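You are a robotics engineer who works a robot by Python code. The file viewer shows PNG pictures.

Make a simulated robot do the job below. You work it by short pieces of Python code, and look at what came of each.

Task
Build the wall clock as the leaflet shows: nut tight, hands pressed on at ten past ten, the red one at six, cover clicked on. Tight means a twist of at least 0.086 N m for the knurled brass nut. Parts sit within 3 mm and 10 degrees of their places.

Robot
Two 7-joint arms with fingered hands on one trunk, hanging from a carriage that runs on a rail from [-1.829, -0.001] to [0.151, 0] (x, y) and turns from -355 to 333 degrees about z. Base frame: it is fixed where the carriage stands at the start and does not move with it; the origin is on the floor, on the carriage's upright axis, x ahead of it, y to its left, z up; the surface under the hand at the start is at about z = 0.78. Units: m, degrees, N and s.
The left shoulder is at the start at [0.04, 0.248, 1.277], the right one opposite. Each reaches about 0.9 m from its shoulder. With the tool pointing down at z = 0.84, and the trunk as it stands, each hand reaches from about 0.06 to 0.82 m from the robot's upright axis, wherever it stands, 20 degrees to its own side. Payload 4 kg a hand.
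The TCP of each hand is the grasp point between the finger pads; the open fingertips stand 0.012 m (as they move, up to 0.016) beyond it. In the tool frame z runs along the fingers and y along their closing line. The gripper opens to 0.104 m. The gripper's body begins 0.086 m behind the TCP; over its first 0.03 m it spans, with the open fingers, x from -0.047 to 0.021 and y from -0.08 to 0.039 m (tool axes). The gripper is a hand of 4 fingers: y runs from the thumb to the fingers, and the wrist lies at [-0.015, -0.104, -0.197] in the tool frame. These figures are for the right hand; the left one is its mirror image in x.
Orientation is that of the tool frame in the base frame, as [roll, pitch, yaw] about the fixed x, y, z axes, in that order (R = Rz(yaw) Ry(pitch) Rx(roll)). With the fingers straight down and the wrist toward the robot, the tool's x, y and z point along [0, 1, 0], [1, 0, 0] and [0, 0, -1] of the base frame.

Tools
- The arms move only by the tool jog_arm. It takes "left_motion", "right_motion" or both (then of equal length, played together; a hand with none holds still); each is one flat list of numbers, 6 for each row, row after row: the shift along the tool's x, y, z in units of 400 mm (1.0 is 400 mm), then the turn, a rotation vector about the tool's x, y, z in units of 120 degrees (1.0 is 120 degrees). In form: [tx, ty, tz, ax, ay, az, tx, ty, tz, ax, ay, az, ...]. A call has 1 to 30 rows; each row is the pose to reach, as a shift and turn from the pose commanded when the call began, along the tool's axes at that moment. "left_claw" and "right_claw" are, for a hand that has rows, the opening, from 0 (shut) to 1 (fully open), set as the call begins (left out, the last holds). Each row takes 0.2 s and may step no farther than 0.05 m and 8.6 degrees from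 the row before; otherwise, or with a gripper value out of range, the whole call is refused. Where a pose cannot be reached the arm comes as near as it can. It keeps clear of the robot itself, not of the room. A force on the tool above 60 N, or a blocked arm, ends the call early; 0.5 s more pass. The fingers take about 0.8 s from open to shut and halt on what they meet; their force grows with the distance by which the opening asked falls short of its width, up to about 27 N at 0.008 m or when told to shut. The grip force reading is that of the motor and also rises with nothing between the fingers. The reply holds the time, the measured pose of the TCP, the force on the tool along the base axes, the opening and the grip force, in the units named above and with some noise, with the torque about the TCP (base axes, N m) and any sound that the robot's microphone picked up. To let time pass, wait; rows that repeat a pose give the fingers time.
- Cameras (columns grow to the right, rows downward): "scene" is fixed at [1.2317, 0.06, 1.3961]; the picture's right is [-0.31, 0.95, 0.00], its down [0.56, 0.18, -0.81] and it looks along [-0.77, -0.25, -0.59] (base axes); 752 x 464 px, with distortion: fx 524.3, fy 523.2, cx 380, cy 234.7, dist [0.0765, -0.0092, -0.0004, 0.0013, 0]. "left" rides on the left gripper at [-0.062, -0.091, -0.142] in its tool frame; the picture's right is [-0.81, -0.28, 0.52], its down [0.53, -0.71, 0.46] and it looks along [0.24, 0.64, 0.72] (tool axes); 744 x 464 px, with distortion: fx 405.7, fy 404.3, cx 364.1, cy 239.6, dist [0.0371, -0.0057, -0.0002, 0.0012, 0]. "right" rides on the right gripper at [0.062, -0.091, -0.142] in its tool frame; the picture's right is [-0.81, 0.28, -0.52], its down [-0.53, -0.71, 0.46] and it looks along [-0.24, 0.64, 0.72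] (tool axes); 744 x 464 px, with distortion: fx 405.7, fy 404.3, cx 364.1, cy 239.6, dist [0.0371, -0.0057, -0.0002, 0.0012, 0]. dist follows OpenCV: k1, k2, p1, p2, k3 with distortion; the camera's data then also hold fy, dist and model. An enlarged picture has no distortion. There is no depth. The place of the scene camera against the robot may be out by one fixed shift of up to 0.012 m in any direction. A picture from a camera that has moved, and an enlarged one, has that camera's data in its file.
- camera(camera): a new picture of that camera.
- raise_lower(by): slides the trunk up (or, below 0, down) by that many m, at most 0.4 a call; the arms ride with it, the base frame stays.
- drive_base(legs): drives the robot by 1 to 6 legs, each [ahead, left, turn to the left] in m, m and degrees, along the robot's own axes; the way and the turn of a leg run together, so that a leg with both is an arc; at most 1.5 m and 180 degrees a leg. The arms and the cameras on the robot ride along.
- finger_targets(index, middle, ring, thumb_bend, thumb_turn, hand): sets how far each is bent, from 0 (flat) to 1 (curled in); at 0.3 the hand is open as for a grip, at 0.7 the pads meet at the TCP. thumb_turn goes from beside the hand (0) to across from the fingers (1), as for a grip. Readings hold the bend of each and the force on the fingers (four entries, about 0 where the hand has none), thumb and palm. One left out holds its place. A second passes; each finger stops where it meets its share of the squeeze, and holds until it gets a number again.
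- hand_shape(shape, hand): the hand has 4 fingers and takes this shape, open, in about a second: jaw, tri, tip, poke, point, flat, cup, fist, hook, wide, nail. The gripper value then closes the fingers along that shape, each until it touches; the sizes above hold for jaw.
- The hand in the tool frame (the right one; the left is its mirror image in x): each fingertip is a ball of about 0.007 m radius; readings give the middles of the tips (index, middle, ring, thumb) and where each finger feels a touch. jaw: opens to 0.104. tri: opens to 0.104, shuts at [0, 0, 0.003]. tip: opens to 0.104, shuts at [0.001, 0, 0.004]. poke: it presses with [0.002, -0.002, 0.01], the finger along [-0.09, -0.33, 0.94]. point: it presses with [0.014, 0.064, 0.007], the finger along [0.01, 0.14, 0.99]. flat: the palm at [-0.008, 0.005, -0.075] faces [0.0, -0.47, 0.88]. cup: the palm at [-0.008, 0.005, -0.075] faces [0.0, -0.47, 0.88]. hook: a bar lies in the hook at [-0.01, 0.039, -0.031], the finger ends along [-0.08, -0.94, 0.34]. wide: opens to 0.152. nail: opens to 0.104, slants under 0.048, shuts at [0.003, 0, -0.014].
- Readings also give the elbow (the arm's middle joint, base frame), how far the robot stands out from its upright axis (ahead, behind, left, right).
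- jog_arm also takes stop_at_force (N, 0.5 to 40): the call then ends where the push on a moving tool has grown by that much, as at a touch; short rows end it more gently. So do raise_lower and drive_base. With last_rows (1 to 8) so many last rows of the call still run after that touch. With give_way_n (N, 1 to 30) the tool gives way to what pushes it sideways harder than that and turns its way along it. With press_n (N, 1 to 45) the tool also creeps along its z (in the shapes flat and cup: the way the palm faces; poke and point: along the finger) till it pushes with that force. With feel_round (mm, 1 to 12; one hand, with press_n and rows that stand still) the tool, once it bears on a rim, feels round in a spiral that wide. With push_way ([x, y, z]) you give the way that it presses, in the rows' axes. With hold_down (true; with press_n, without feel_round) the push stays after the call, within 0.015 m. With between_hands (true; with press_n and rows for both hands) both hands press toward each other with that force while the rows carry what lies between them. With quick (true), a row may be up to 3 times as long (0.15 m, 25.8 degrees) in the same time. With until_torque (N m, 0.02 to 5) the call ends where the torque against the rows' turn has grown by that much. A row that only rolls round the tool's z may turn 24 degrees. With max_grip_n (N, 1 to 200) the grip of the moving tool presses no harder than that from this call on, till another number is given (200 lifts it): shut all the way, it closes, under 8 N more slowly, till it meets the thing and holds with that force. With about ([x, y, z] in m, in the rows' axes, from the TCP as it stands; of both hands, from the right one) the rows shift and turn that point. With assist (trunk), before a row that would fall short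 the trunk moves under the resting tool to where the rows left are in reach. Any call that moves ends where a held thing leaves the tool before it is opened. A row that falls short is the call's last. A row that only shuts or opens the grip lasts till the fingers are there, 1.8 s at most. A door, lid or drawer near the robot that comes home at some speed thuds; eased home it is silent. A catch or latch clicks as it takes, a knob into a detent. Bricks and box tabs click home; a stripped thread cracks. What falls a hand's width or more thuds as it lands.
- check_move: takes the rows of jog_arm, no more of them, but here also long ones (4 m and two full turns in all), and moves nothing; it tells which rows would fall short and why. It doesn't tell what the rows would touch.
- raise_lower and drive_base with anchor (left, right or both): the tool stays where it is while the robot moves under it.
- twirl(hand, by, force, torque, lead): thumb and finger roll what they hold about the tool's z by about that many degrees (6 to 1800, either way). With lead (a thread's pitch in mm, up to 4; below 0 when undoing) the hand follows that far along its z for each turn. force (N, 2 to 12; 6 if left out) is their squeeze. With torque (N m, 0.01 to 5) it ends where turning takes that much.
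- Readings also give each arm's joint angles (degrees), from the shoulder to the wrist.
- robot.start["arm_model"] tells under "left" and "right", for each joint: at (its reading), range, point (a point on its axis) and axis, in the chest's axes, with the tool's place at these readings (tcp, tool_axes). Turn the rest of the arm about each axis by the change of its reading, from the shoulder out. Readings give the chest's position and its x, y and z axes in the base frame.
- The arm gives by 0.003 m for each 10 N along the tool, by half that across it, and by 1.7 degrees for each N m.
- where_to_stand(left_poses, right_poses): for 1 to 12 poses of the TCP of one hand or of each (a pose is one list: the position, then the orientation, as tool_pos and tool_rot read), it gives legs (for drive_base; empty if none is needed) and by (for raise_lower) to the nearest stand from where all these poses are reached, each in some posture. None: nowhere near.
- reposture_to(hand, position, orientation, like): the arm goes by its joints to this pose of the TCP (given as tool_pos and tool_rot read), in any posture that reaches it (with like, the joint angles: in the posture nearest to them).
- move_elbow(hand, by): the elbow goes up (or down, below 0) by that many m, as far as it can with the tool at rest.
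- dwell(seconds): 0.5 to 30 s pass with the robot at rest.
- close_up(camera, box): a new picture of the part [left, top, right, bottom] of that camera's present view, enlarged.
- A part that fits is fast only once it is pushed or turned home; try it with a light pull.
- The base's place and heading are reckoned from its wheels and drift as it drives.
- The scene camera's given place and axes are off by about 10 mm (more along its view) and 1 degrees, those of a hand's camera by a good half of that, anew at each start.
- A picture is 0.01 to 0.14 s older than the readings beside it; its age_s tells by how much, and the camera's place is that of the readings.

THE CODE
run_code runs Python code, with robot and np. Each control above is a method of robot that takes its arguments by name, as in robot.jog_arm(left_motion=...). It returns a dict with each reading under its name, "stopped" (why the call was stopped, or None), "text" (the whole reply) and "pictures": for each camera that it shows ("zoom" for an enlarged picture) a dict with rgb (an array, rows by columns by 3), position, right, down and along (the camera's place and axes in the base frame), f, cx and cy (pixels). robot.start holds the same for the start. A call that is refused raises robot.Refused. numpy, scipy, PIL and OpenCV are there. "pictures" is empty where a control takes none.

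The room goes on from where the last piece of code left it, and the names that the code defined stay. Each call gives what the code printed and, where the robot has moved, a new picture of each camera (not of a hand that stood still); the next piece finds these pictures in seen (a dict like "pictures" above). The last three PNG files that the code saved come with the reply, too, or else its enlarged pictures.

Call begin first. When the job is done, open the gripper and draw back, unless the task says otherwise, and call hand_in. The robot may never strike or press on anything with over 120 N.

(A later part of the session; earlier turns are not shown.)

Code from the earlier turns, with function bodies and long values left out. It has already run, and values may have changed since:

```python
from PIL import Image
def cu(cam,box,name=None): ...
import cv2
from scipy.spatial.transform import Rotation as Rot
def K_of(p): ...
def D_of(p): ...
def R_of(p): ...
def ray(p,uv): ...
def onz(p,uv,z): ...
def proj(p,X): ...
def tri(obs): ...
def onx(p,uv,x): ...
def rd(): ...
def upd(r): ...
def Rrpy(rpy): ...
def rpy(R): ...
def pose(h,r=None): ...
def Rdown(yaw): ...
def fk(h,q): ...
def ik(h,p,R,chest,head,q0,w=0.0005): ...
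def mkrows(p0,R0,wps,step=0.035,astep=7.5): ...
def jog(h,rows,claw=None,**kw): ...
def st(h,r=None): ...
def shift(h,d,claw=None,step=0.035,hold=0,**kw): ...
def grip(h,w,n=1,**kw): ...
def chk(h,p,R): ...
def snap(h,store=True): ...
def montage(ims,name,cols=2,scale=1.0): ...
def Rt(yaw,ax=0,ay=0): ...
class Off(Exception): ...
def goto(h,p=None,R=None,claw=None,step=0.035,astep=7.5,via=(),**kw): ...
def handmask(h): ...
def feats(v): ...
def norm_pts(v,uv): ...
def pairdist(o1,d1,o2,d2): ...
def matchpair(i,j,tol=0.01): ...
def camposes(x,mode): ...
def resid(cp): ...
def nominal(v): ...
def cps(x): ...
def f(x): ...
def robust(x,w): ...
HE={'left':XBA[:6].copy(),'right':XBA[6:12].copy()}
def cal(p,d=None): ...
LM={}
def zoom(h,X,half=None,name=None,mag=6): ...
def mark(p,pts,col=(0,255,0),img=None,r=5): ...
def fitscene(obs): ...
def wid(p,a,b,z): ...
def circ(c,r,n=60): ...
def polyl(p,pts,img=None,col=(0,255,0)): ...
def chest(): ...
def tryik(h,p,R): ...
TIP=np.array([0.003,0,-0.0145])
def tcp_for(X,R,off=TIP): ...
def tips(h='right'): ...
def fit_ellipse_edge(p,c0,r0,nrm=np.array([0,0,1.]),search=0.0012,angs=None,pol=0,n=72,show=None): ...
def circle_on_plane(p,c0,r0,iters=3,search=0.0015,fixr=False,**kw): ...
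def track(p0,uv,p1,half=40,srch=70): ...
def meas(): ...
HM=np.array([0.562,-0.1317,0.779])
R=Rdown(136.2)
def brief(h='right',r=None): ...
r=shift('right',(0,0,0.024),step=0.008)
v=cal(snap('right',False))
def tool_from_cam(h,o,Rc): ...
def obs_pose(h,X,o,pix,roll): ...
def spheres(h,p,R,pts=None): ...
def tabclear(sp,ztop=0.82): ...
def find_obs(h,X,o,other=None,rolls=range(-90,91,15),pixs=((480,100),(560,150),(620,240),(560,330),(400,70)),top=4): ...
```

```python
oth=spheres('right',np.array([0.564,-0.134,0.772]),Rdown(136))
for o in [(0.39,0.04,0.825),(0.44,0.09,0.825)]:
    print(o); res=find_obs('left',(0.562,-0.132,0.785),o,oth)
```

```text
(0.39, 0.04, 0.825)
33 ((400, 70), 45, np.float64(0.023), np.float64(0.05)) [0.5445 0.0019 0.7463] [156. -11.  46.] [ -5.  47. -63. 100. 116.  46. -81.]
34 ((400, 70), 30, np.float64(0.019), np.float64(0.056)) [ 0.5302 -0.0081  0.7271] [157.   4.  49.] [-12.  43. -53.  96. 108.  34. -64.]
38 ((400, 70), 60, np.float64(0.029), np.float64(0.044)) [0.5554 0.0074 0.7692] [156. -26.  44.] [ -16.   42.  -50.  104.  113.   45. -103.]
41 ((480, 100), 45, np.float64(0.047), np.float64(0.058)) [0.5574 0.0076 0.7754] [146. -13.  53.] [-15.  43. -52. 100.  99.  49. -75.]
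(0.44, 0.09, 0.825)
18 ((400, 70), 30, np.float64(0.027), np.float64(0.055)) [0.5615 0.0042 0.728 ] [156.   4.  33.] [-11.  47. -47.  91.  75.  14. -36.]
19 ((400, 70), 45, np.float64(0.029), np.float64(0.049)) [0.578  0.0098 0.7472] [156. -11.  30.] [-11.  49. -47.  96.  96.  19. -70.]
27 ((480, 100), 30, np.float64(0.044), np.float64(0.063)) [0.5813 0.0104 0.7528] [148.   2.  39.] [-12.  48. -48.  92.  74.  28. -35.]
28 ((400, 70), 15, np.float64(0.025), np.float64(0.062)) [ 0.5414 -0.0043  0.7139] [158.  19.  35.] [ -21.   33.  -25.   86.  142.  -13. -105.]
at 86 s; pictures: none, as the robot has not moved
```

```python
pL,RL=obs_pose('left',(0.562,-0.132,0.785),(0.39,0.04,0.825),(480,100),45)
chk('left',pL+[0,0.03,0.02],RL)
goto('left',pL+[0,0.03,0.02],RL); goto('left',pL,RL); upd(robot.dwell(seconds=0.5)); st('left')
def pinch(h='right'):
    p,R=pose(h); return p+R@(TIP*[1 if h=='right' else -1,1,1])
ims=[]
for w in (0.026,0.016,0.012,0.004):
    grip('right',w,2); upd(robot.dwell(seconds=0.5)); brief()
    z=zoom('left',pinch()); ims.append(mark(z,tips()[[0,3]]))
montage(ims,'a.png')
```

```text
every row is in reach
left fingertips at the last pose, as now bent (base frame): [[0.559, 0.029, 0.818], [0.534, 0.058, 0.834], [0.537, 0.074, 0.843], [0.536, 0.053, 0.797]]
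left t 89.4 pos [0.5598, 0.0086, 0.7757] rot [145.7, -12.9, 52.5] F [-0.04, -0.13, -0.3] w 0.0232 gf 0.1 ff [0.0, 0.1, 0.0, 0.0, 0.0, 0.0] q [-32.5, 25.0, -24.1, 100.3, 78.5, 26.7, -74.2]
t 90.3 tool_pos:[0.5613, -0.1339, 0.8084] | tool_rot:[179.8, 0.0, 136.3] | contact_force:[-0.6, 0.4, -0.1] | mean force:[0.22, 0.12, -0.01] | grip_width:0.026 | finger_force:0.0 | finger forces:[0.1, 0.1, 0.0, 0.0, 0.0, 0.1] | tips [0.0019, 0.019, -0.0126] [0.0034, -0.0208, -0.0154]
t 92.2 tool_pos:[0.5613, -0.1338, 0.8084] | tool_rot:[179.8, 0.0, 136.3] | contact_force:[0.0, -0.1, -0.3] | mean force:[-0.18, -0.24, 0.0] | grip_width:0.0166 | finger_force:0.1 | finger forces:[0.0, 0.0, 0.0, 0.0, 0.0, 0.1] | tips [0.0022, 0.0152, -0.0146] [0.0029, -0.0155, -0.015]
t 93.8 tool_pos:[0.5613, -0.1338, 0.8084] | tool_rot:[179.8, 0.0, 136.3] | contact_force:[0.2, 0.0, 0.2] | mean force:[-0.09, -0.22, 0.23] | grip_width:0.0124 | finger_force:0.2 | finger forces:[0.0, 0.1, 0.0, 0.0, 0.0, 0.0] | tips [0.0031, 0.014, -0.0141] [0.003, -0.0133, -0.0146]
t 96.0 tool_pos:[0.5613, -0.1338, 0.8084] | tool_rot:[179.8, 0.0, 136.3] | contact_force:[0.6, -1.0, -0.3] | mean force:[-0.13, 0.36, -0.01] | grip_width:0.005 | finger_force:0.1 | finger forces:[0.1, 0.0, 0.0, 0.0, 0.0, 0.0] | tips [0.0041, 0.0092, -0.0143] [0.0034, -0.0098, -0.0149]
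at 96 s; pictures: scene, right, left, a.png
```

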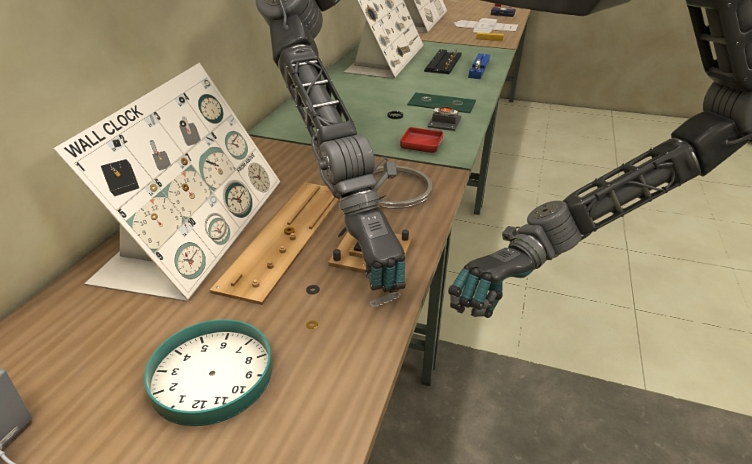

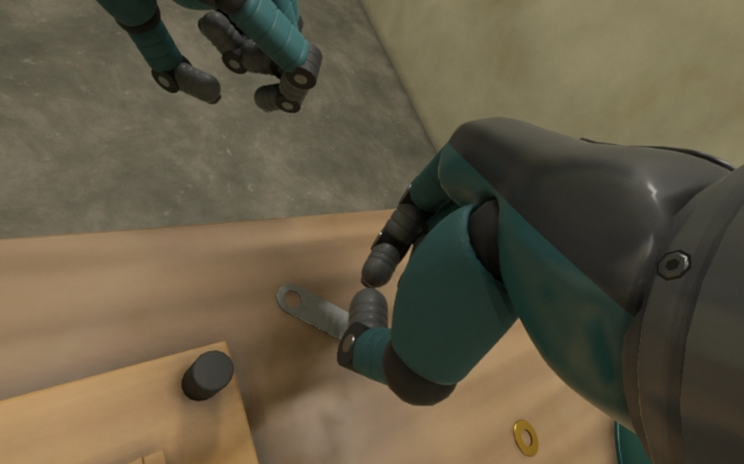

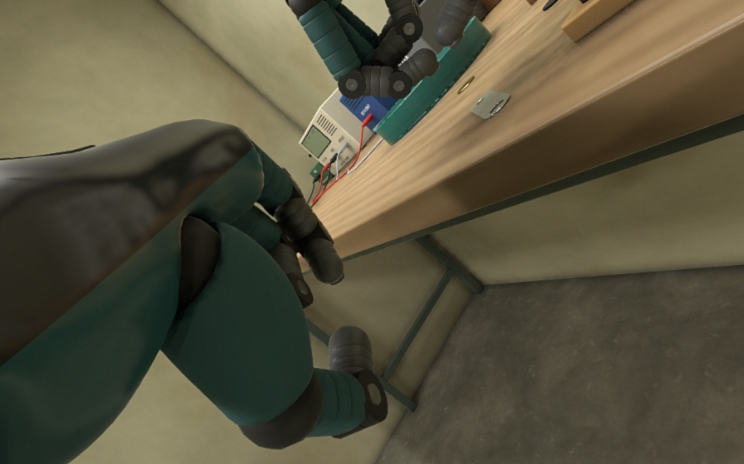

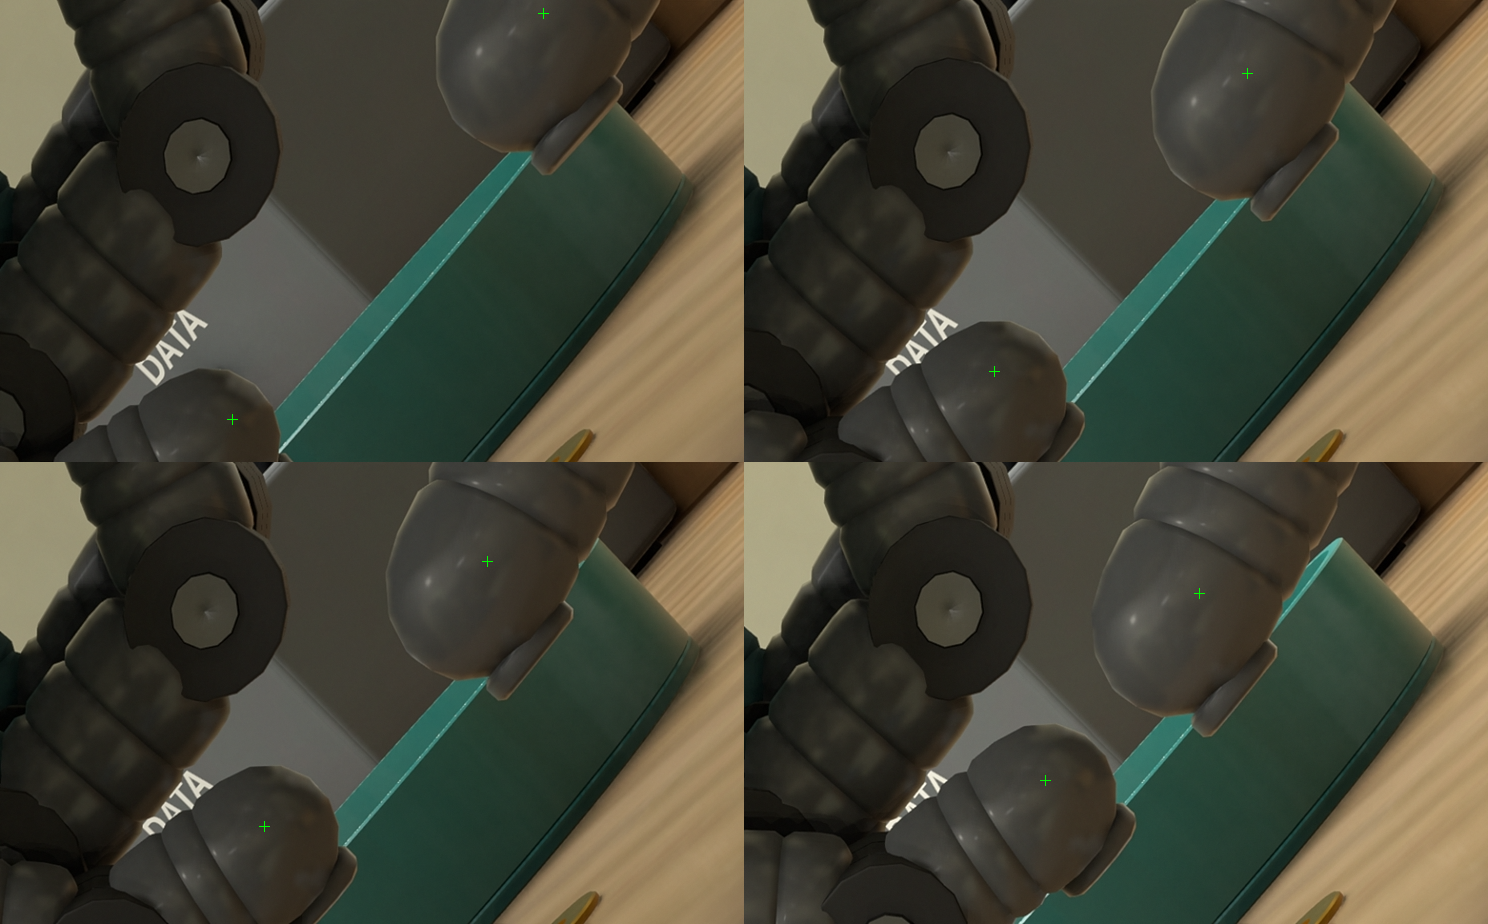

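```python
def rect(p,O,ex,ey,wx,wy,res=0.00007,grid=None):
    """image of plane through O, ex to the right, ey up; extents +-wx,+-wy"""
    xs=np.arange(-wx,wx,res); ys=np.arange(wy,-wy,-res)
    X=np.array(O)+xs[None,:,None]*np.array(ex)+ys[:,None,None]*np.array(ey)
    c=(X.reshape(-1,3)-p['position'])@R_of(p); n=c[:,:2]/c[:,2:]
    d=D_of(p); r2=(n**2).sum(1); k=1+d[0]*r2+d[1]*r2**2
    u=n[:,0]*k+2*d[2]*n[:,0]*n[:,1]+d[3]*(r2+2*n[:,0]**2); v=n[:,1]*k+d[2]*(r2+2*n[:,1]**2)+2*d[3]*n[:,0]*n[:,1]
    K=K_of(p); mu=(u*K[0,0]+K[0,2]).reshape(X.shape[:2]).astype(np.float32); mv=(v*K[1,1]+K[1,2]).reshape(X.shape[:2]).astype(np.float32)
    im=cv2.remap(p['rgb'],mu,mv,cv2.INTER_CUBIC)
    if grid:
        for g in np.arange(-np.floor(wx/grid),np.floor(wx/grid)+1):
            for g2 in np.arange(-np.floor(wy/grid),np.floor(wy/grid)+1):
                cv2.circle(im,(int(round((g*grid+wx)/res)),int(round((wy-g2*grid)/res))),2 if g==0 and g2==0 else 1,(0,255,0) if (g==0 or g2==0) else (0,160,255),-1)
    return im
def profile(dz=-0.004,mag=4.5,grid=0.002,gain=1.6):
    p,R=pose('right'); O=pinch()+[0,0,dz]
    z=zoom('left',O,mag=mag); ex=-R[:,1].copy(); ex[2]=0; ex/=np.linalg.norm(ex)
    z['rgb']=np.clip(z['rgb'].astype(float)*gain,0,255).astype(np.uint8)
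    return rect(z,O,ex,[0,0,1],0.026,0.014,grid=grid)
ims=[]
for w in (0.026,0.018,0.012,0.006):
    grip('right',w,2); upd(robot.dwell(seconds=0.5)); ims.append(profile())
montage(ims,'a.png')
```

```text
at 103 s; pictures: scene, a.png
```

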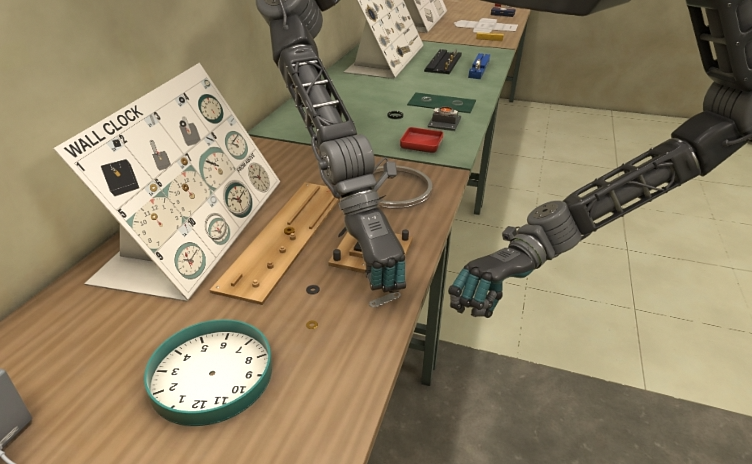

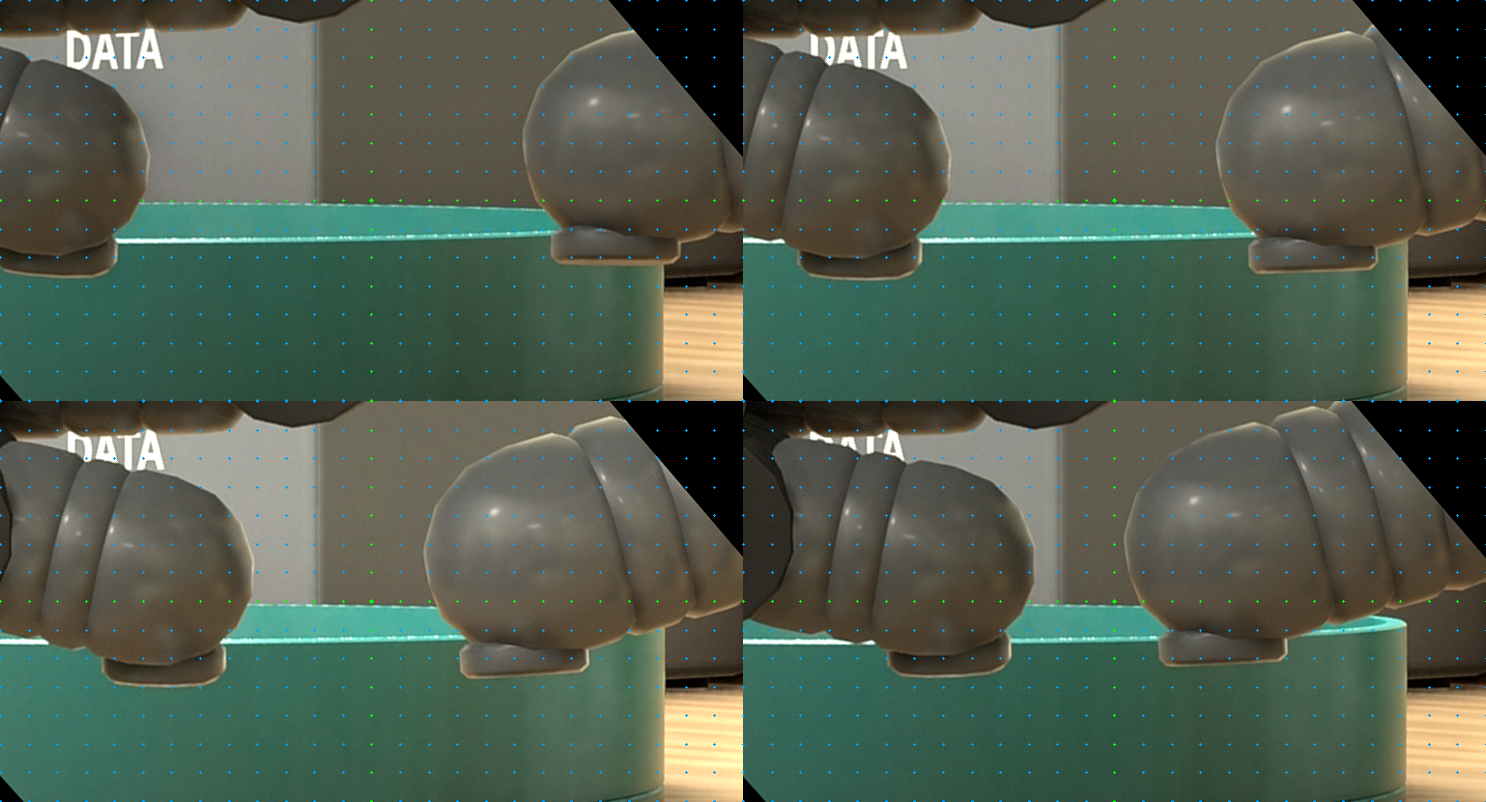

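```python
grip('right',0.020,2); upd(robot.dwell(seconds=0.5))
z=zoom('right',LM['hbig'],mag=3); c,r_,e=circle_on_plane(z,(0.5456,-0.1158,0.780),0.0044,search=0.002); print(c,r_,e)
zs_=zoom('scene',HM); c2,r2,e2=circle_on_plane(zs_,(0.5785,-0.1475,0.780),0.003,search=0.002); print(c2,r2,e2)
top=rect(z,(0.556,-0.126,0.78),[1,0,0],[0,1,0],0.025,0.025,res=0.0001,grid=0.005)
Image.fromarray(top).save('a.png')
```

```text
[ 0.5441 -0.1163  0.78  ] 0.004363686994239079 4.7037380058501804e-05
[ 0.5801 -0.1473  0.78  ] 0.0029608080533245263 8.187855093345171e-05
at 104 s; pictures: scene, right, a.png
```

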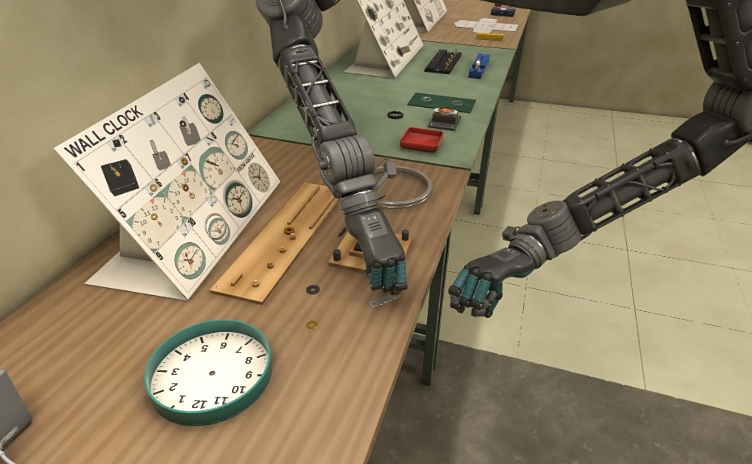

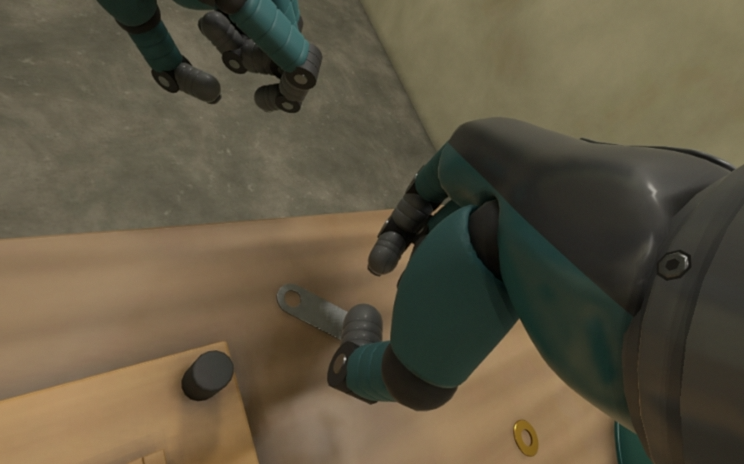

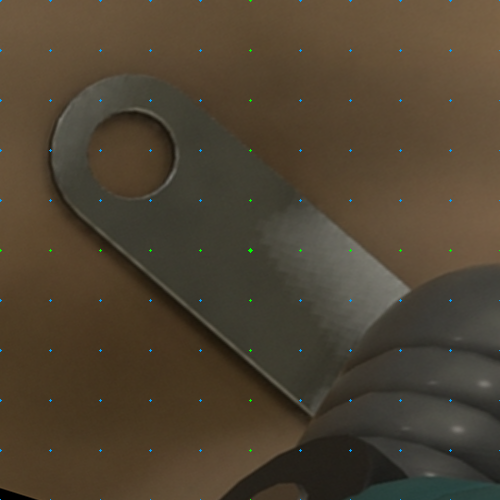

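```python
HM=np.array([0.5615,-0.1313,0.779]); R=Rt(139,-1.5,0)
goto('right',tcp_for((HM[0],HM[1],0.791),R),R); upd(robot.dwell(seconds=0.5)); print(pinch())
ims=[profile(mag=5)]
r=jog('right',[np.zeros(6)]*6,press_n=4); brief(); ims.append(profile(mag=5))
r=jog('right',[np.zeros(6)]*6,claw=0,max_grip_n=5,press_n=4); brief(); ims.append(profile(mag=5))
upd(robot.dwell(seconds=0.5)); brief(); ims.append(profile(mag=5))
montage(ims,'a.png')
```

```text
[ 0.5627 -0.131   0.7919]
t 107.0 tool_pos:[0.5659, -0.1318, 0.7728] | tool_rot:[178.4, 0.0, 139.0] | contact_force:[-2.1, -0.4, 6.2] | mean force:[-0.62, -0.29, 2.76] | grip_width:0.0201 | finger_force:0.1 | finger forces:[2.2, 0.0, 0.0, 0.0, 3.5, 0.1] | touch:[[0.0057, 0.0133, -0.0073], None, None, [0.0006, -0.0182, -0.0082]] | tips [0.0031, 0.0173, -0.0137] [0.0032, -0.0179, -0.0156]
t 108.6 tool_pos:[0.5662, -0.1315, 0.7733] | tool_rot:[178.5, 0.0, 139.0] | contact_force:[-0.9, 0.8, 4.3] | mean force:[0.02, 0.12, 4.04] | grip_width:0.011 | finger_force:5.1 | finger forces:[9.1, 0.1, 0.0, 0.0, 7.3, 0.0] | touch:[[0.0008, 0.0074, -0.0079], None, None, [-0.0013, -0.0109, -0.008]] | tips [0.0026, 0.0118, -0.0132] [0.0034, -0.015, -0.0153]
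t 109.1 tool_pos:[0.5664, -0.1316, 0.7733] | tool_rot:[178.5, 0.0, 139.0] | contact_force:[0.2, -1.2, 4.3] | mean force:[-0.19, -0.44, 4.12] | grip_width:0.011 | finger_force:4.8 | finger forces:[8.6, 0.0, 0.1, 0.1, 6.9, 0.0] | touch:[[0.0006, 0.0072, -0.0076], None, None, [-0.0014, -0.01, -0.0074]] | tips [0.0026, 0.0118, -0.0132] [0.0034, -0.015, -0.0153]
at 109 s; pictures: scene, right, a.png
```

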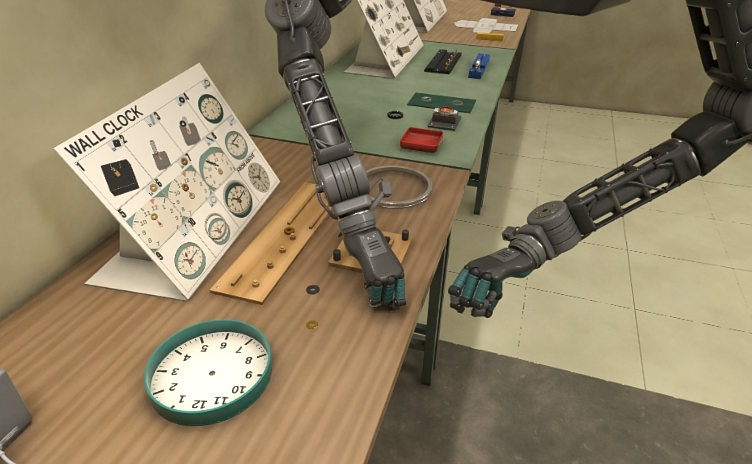

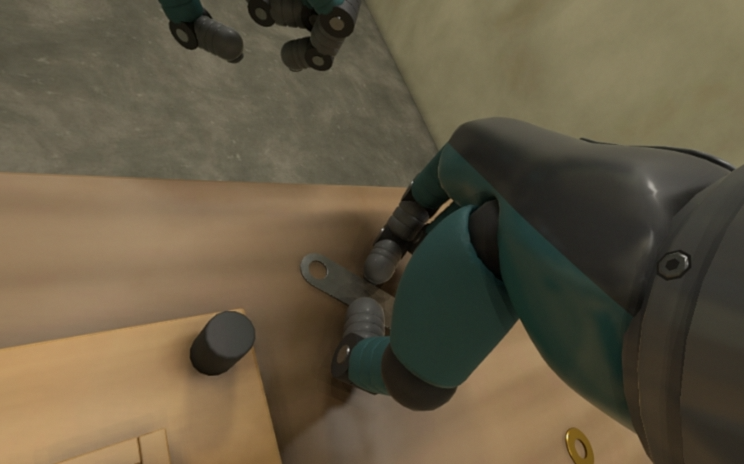

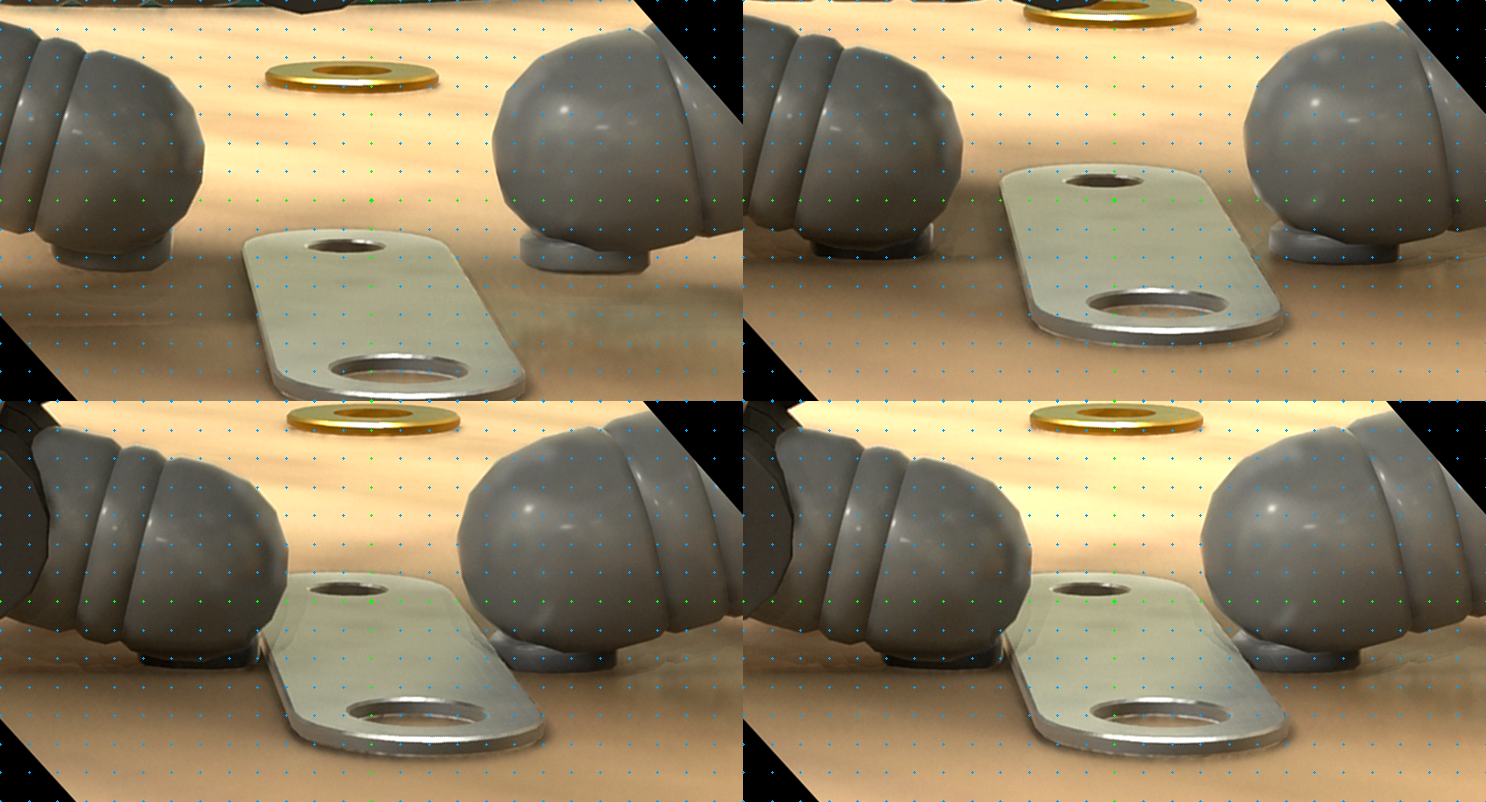

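```python
ims=[]
for dz in (0.0015,0.0015,0.003,0.006):
    r=shift('right',(0,0,dz),step=0.0008,hold=1); brief(); ims.append(profile(mag=5))
    if r['stopped']: break
montage(ims,'a.png')
```

```text
t 110.0 tool_pos:[0.5647, -0.132, 0.7742] | tool_rot:[178.5, -0.1, 138.8] | contact_force:[0.7, -0.5, 0.0] | grip_width:0.0107 | finger_force:5.2 | finger forces:[5.7, 0.1, 0.0, 0.0, 4.9, 0.0] | touch:[[-0.0001, 0.007, -0.0073], None, None, [-0.0011, -0.0091, -0.008]] | tips [0.0026, 0.0118, -0.0132] [0.0034, -0.015, -0.0153]
t 110.6 tool_pos:[0.5652, -0.1331, 0.7746] | tool_rot:[178.5, -0.1, 138.8] | contact_force:[0.1, -0.5, 0.8] | grip_width:0.0106 | finger_force:4.9 | finger forces:[4.8, 0.0, 0.1, 0.0, 4.9, 0.0] | touch:[[-0.0008, 0.0065, -0.0073], None, None, [-0.0012, -0.0089, -0.0085]] | tips [0.0026, 0.0118, -0.0132] [0.0034, -0.015, -0.0153]
t 111.7 tool_pos:[0.5657, -0.1311, 0.7763] | tool_rot:[178.5, 0.0, 138.8] | contact_force:[-0.1, 0.5, -0.1] | grip_width:0.0106 | finger_force:5.0 | finger forces:[4.8, 0.0, 0.1, 0.1, 4.9, 0.1] | touch:[[-0.0004, 0.0067, -0.0074], None, None, [-0.0006, -0.0091, -0.0072]] | tips [0.0026, 0.0118, -0.0132] [0.0034, -0.015, -0.0153]
t 113.6 tool_pos:[0.5652, -0.1316, 0.7834] | tool_rot:[178.5, -0.1, 138.8] | contact_force:[0.9, 0.0, 0.5] | grip_width:0.0106 | finger_force:5.1 | finger forces:[5.0, 0.1, 0.0, 0.0, 5.1, 0.0] | touch:[[-0.0012, 0.0072, -0.0072], None, None, [-0.0002, -0.0088, -0.0073]] | tips [0.0026, 0.0118, -0.0132] [0.0022, -0.0147, -0.015]
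at 114 s; pictures: scene, right, a.png
```

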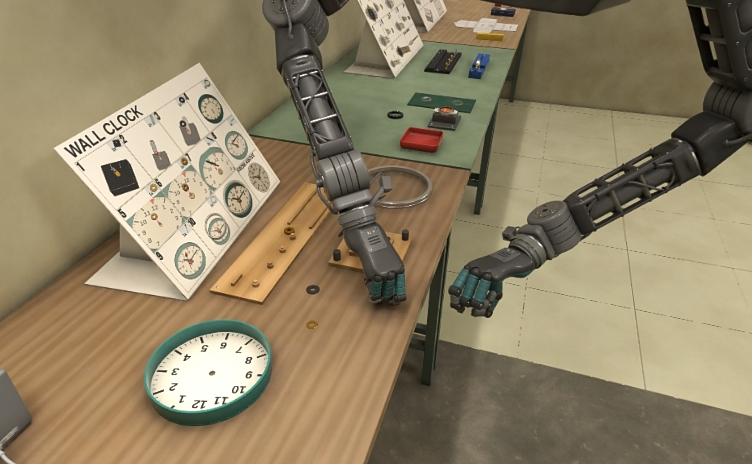

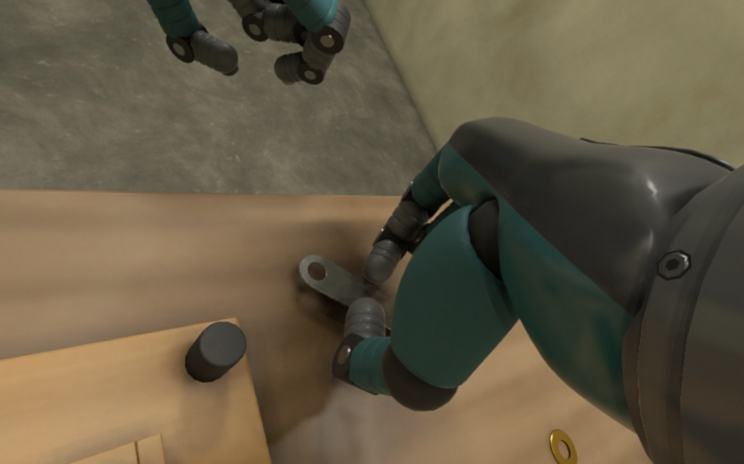

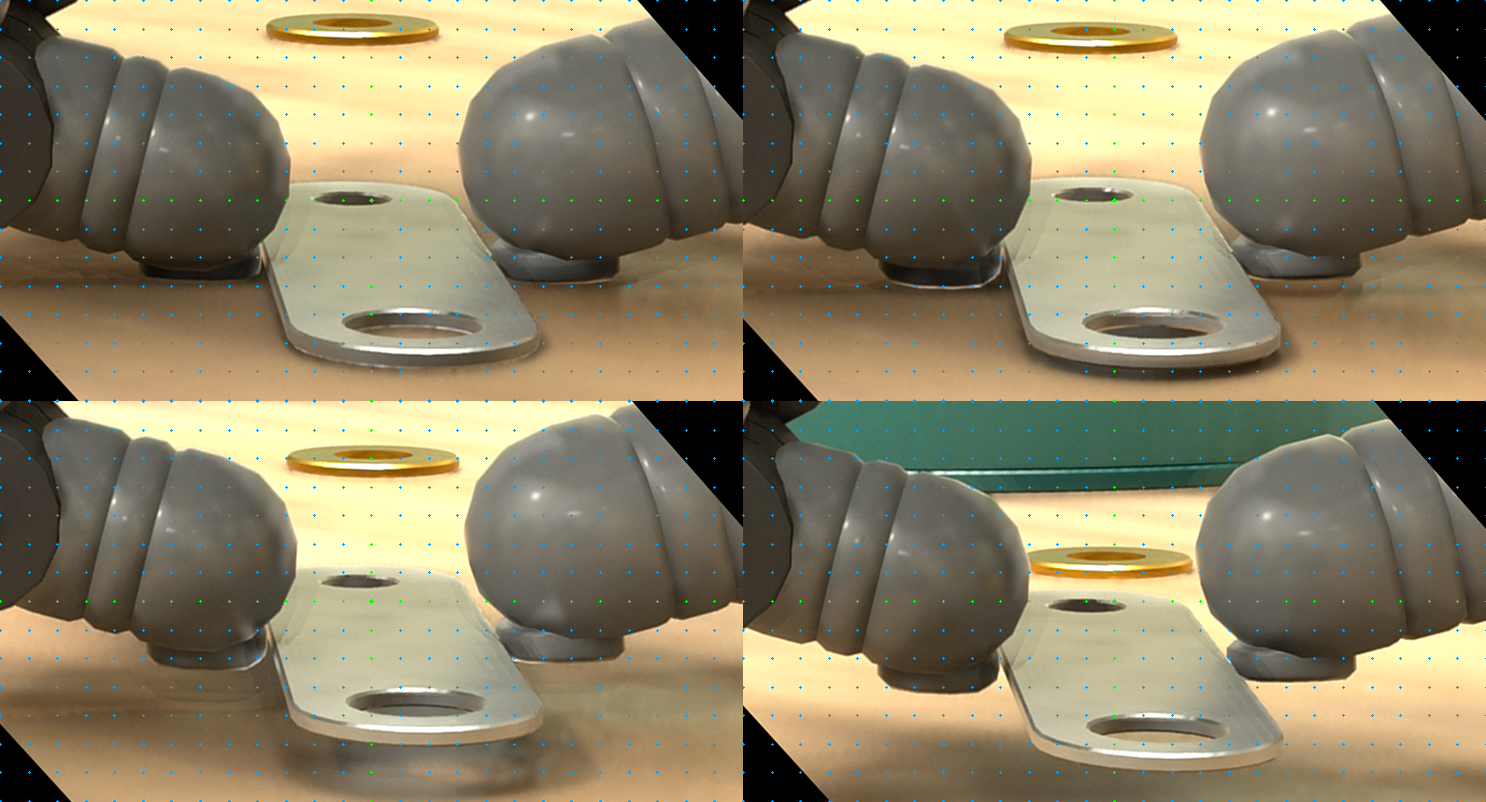

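```python
def totool(X,h='right'):
    p,R=pose(h); return (np.array(X)-p)@R
def fromtool(x,h='right'):
    p,R=pose(h); return p+np.array(x)@R.T
r=shift('right',(0,0,0.055),step=0.008); brief()
assert not r['stopped']
upd(robot.dwell(seconds=0.5))
X0=fromtool((0.026,-0.001,-0.0085)); z=zoom('right',X0,mag=4)
c,r_,e=circle_on_plane(z,X0,0.0044,search=0.003); print(c,r_,e,totool(c))
HOLE=totool(c)
Image.fromarray(polyl(z,circ(c,r_))).save('a.png')
PIN=LM['pin'].copy()
R=Rt(90,-1.5,0)
pT=np.r_[PIN[:2],0.842]-R@HOLE
res=find_obs('left',(PIN[0],PIN[1],0.82),(0.43,0.05,0.91),spheres('right',pT,R))
```

```text
t 115.4 tool_pos:[0.5654, -0.1319, 0.8378] | tool_rot:[178.5, -0.1, 138.8] | contact_force:[0.2, -0.3, -0.3] | grip_width:0.0106 | finger_force:5.3 | finger forces:[5.0, 0.0, 0.0, 0.1, 5.0, 0.0] | touch:[[-0.001, 0.0067, -0.0065], None, None, [-0.0012, -0.0091, -0.0083]] | tips [0.0026, 0.0118, -0.0132] [0.0022, -0.0147, -0.015]
[ 0.5419 -0.115   0.8465] 0.0060480899425368675 0.00023817066443772815 [ 0.029  -0.0026 -0.0085]
37 ((560, 150), 30, np.float64(0.057), np.float64(0.104)) [ 0.5364 -0.0752  0.8427] [147.  -2.  17.] [ -9.  51. -46. 109.  75.   7. -47.]
39 ((560, 150), 15, np.float64(0.034), np.float64(0.114)) [ 0.5278 -0.0669  0.8189] [151.  12.  23.] [-22.  38. -26. 106.  95. -10. -65.]
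40 ((620, 240), 15, np.float64(0.061), np.float64(0.118)) [ 0.5389 -0.0786  0.8542] [138.  12.  22.] [ -9.  51. -48. 104.  49.  20.  -7.]
41 ((560, 150), 45, np.float64(0.077), np.float64(0.095)) [ 0.5382 -0.0843  0.8677] [144. -16.  12.] [-10.  52. -44. 112.  71.   8. -58.]
at 116 s; pictures: scene, right, a.png
```

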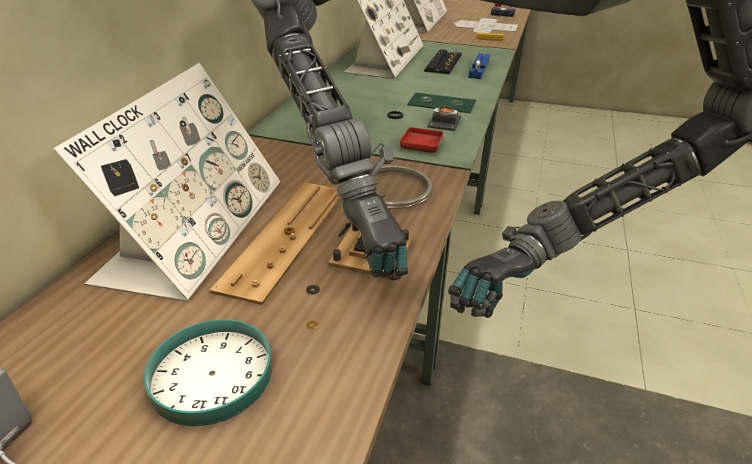

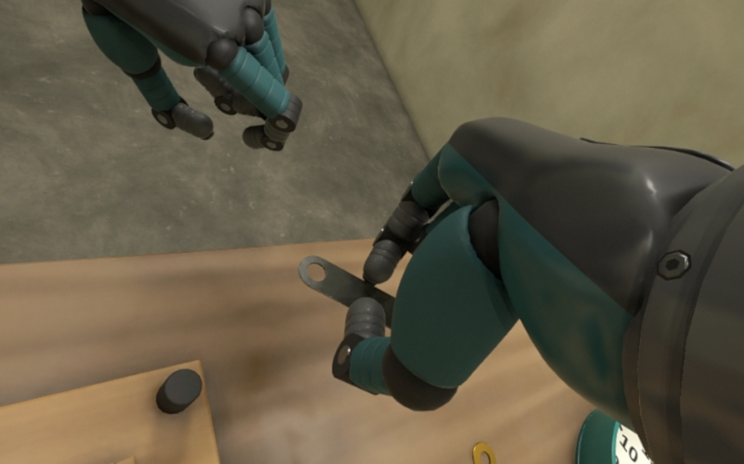

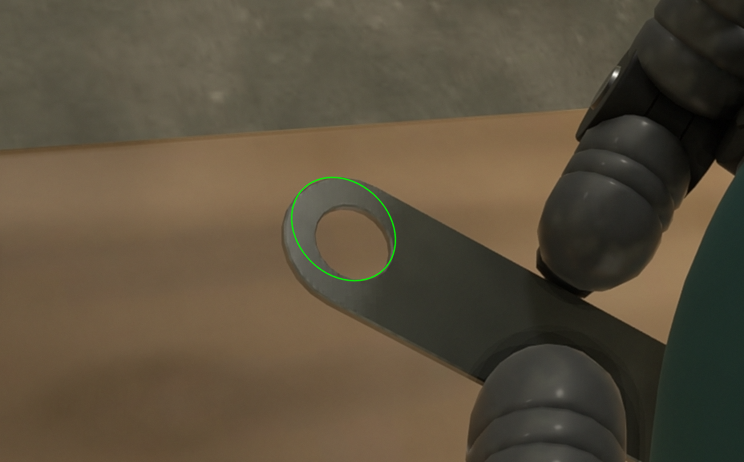

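```python
c,r_,e=circle_on_plane(z,onz(z,(352,243),X0[2]),0.0044,search=0.0008); HOLE=totool(c); print(HOLE,r_,e)
R=Rt(90,-1.5,0)
pT=np.r_[PIN[:2],0.842]-R@HOLE
r=goto('right',pT,R,step=0.012,astep=3); brief()
pL,RL=obs_pose('left',(PIN[0],PIN[1],0.82),(0.43,0.05,0.91),(560,150),30)
goto('left',(0.55,0.01,0.84),Rrpy([146,-8,35])); goto('left',pL,RL); upd(robot.dwell(seconds=0.5)); brief()
def three(X,magr=6,magl=6,save=True,pts=None):
    zs=[zoom('right',X,mag=magr),zoom('left',X,mag=magl),zoom('scene',X)]
    if save:
        for z,n in zip(zs,'abc'): Image.fromarray(z['rgb'] if pts is None else mark(z,pts)).save(n+'.png')
    return zs
zs=three(PIN+[0,0,0.005],pts=[PIN,fromtool(HOLE)])
```

```text
[ 0.0275 -0.0039 -0.0086] 0.004138320075944868 5.836932052729997e-05
t 119.8 tool_pos:[0.4456, -0.2235, 0.8338] | tool_rot:[178.3, 0.0, 90.3] | contact_force:[0.1, -0.1, -0.5] | grip_width:0.0103 | finger_force:5.1 | finger forces:[5.5, 0.1, 0.1, 0.0, 5.7, 0.0] | touch:[[-0.0013, 0.0073, -0.0072], None, None, [-0.0009, -0.0089, -0.007]] | tips [0.0044, 0.0127, -0.0124] [0.0029, -0.0149, -0.0147]
t 122.6 tool_pos:[0.4458, -0.2233, 0.8339] | tool_rot:[178.3, -0.2, 90.2] | contact_force:[0.9, 0.3, 0.4] | mean force:[0.1, -0.33, -0.26] | grip_width:0.0103 | finger_force:4.8 | finger forces:[5.7, 0.0, 0.0, 0.0, 5.6, 0.0] | touch:[[-0.0013, 0.0066, -0.0061], None, None, [-0.0006, -0.0091, -0.0074]] | tips [0.0044, 0.0127, -0.0124] [0.0028, -0.014, -0.0143]
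at 123 s; pictures: scene, right, left, a.png, b.png, c.png
```

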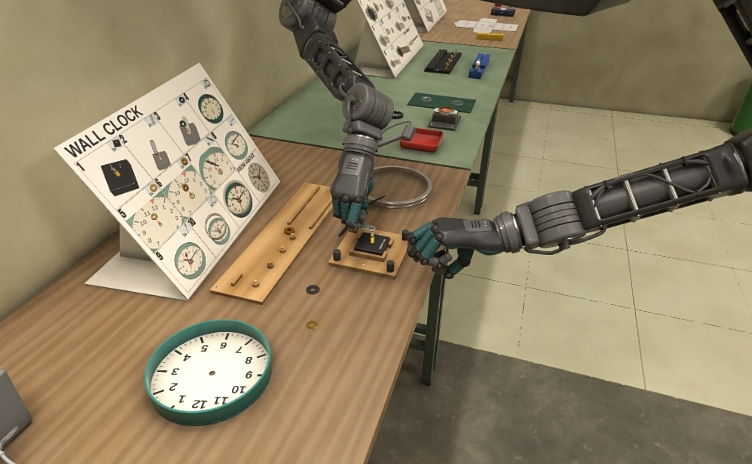

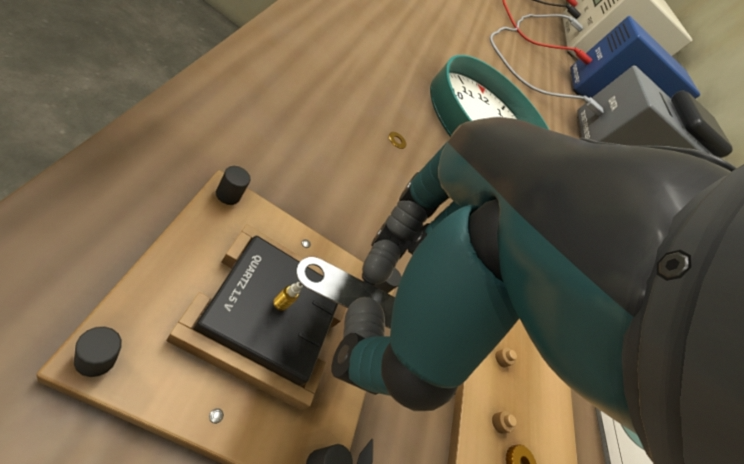

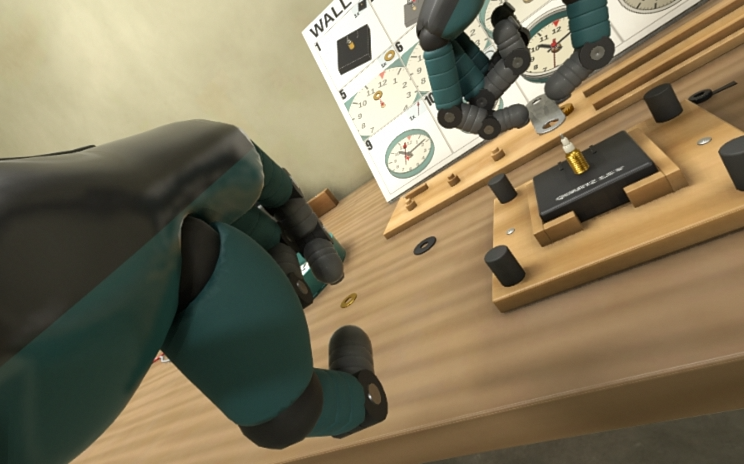

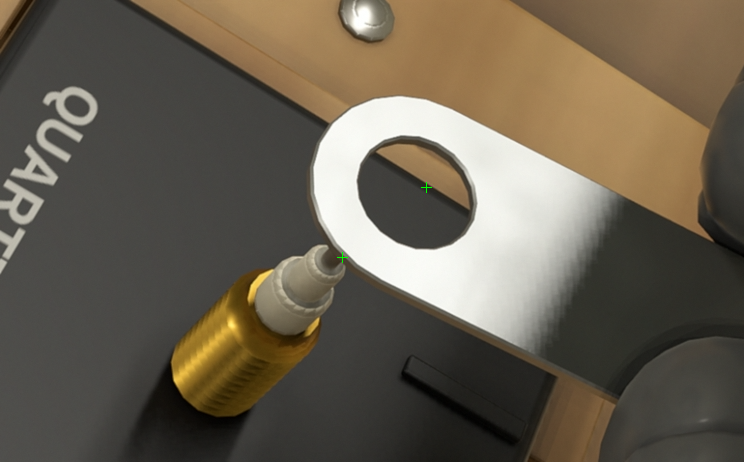

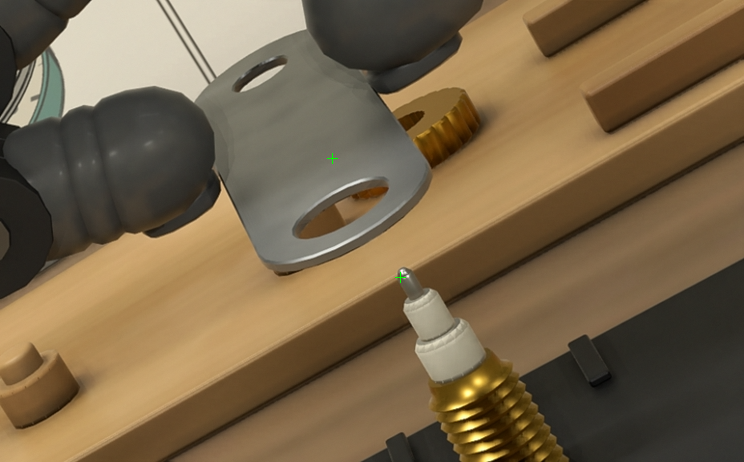

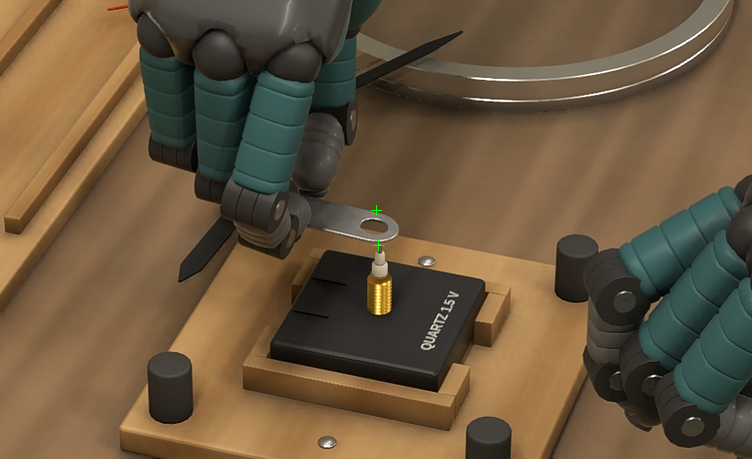

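```python
def anchor(z,X,uv):
    """return copy of picture whose camera is shifted so that X projects on uv"""
    q=dict(z); o,d=ray(z,uv); X=np.array(X,float)
    q['position']=X-d*np.dot(X-o,d); return q
def rel(zs,refX,ref,tgt):
    obs=[(anchor(z,refX,a),b) for z,a,b in zip(zs,ref,tgt) if a is not None and b is not None]
    X,e=tri(obs); print('rel mm',np.round((X-refX)*1000,2),'res',np.round(np.array(e)*1000,2)); return X
refs=[(338,252),(404,270),(380,245.5)]
Xh=rel(zs,PIN,refs,[(417,192),(341,206),(375,225)])
print(totool(Xh))
za=[anchor(z,PIN,a) for z,a in zip(zs,refs)]
# small hole from left view, 45.3 mm from big
o,d=ray(za[1],(260,73)); ts=np.linspace(0.2,0.4,2001); Q=o+ts[:,None]*d; k=np.argmin(abs(np.linalg.norm(Q-Xh,axis=1)-0.0455)+(Q[:,1]>Xh[1])); print(Q[k]-Xh)
print(tri([(zs[0],refs[0]),(zs[1],refs[1])]))
```

```text
rel mm [ 1.86 -1.29  8.53] res [0.44 0.39 0.31]
[ 0.0268 -0.002  -0.0038]
[ 0.0021 -0.0453  0.0038]
(array([ 0.4413, -0.1946,  0.83  ]), [0.0001585853264664551, 0.00015858532646606267])
at 123 s; pictures: none, as the robot has not moved
```

```python
def moveabout(h,Xnow,Xnew,rv=(0,0,0),step=0.004,astep=2.5,hold=1,**kw):
    p,R=pose(h); Q=Rot.from_rotvec(np.radians(rv)).as_matrix()
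    p2=np.array(Xnew)+Q@(p-np.array(Xnow))
    rows=mkrows(p,R,[(p2,Q@R)],step,astep); rows+=[rows[-1]]*hold
    return jog(h,rows,**kw)
HOLE=totool(Xh)
moveabout('right',Xh,np.r_[PIN[:2],0.836],(5.5,0,-2.5))
moveabout('right',fromtool(HOLE),np.r_[PIN[:2],0.8255]); brief()
zs=three(PIN+[0,0,-0.005])
```

```text
t 124.7 tool_pos:[0.4415, -0.2211, 0.8201] | tool_rot:[178.8, -5.2, 87.7] | contact_force:[0.4, 0.2, 0.4] | grip_width:0.0102 | finger_force:4.7 | finger forces:[5.2, 0.0, 0.0, 0.1, 5.3, 0.0] | touch:[[-0.0015, 0.0071, -0.0076], None, None, [-0.0009, -0.0087, -0.0076]] | tips [0.0044, 0.0127, -0.0124] [0.0029, -0.0155, -0.0148]
at 125 s; pictures: scene, right, a.png, b.png, c.png
```

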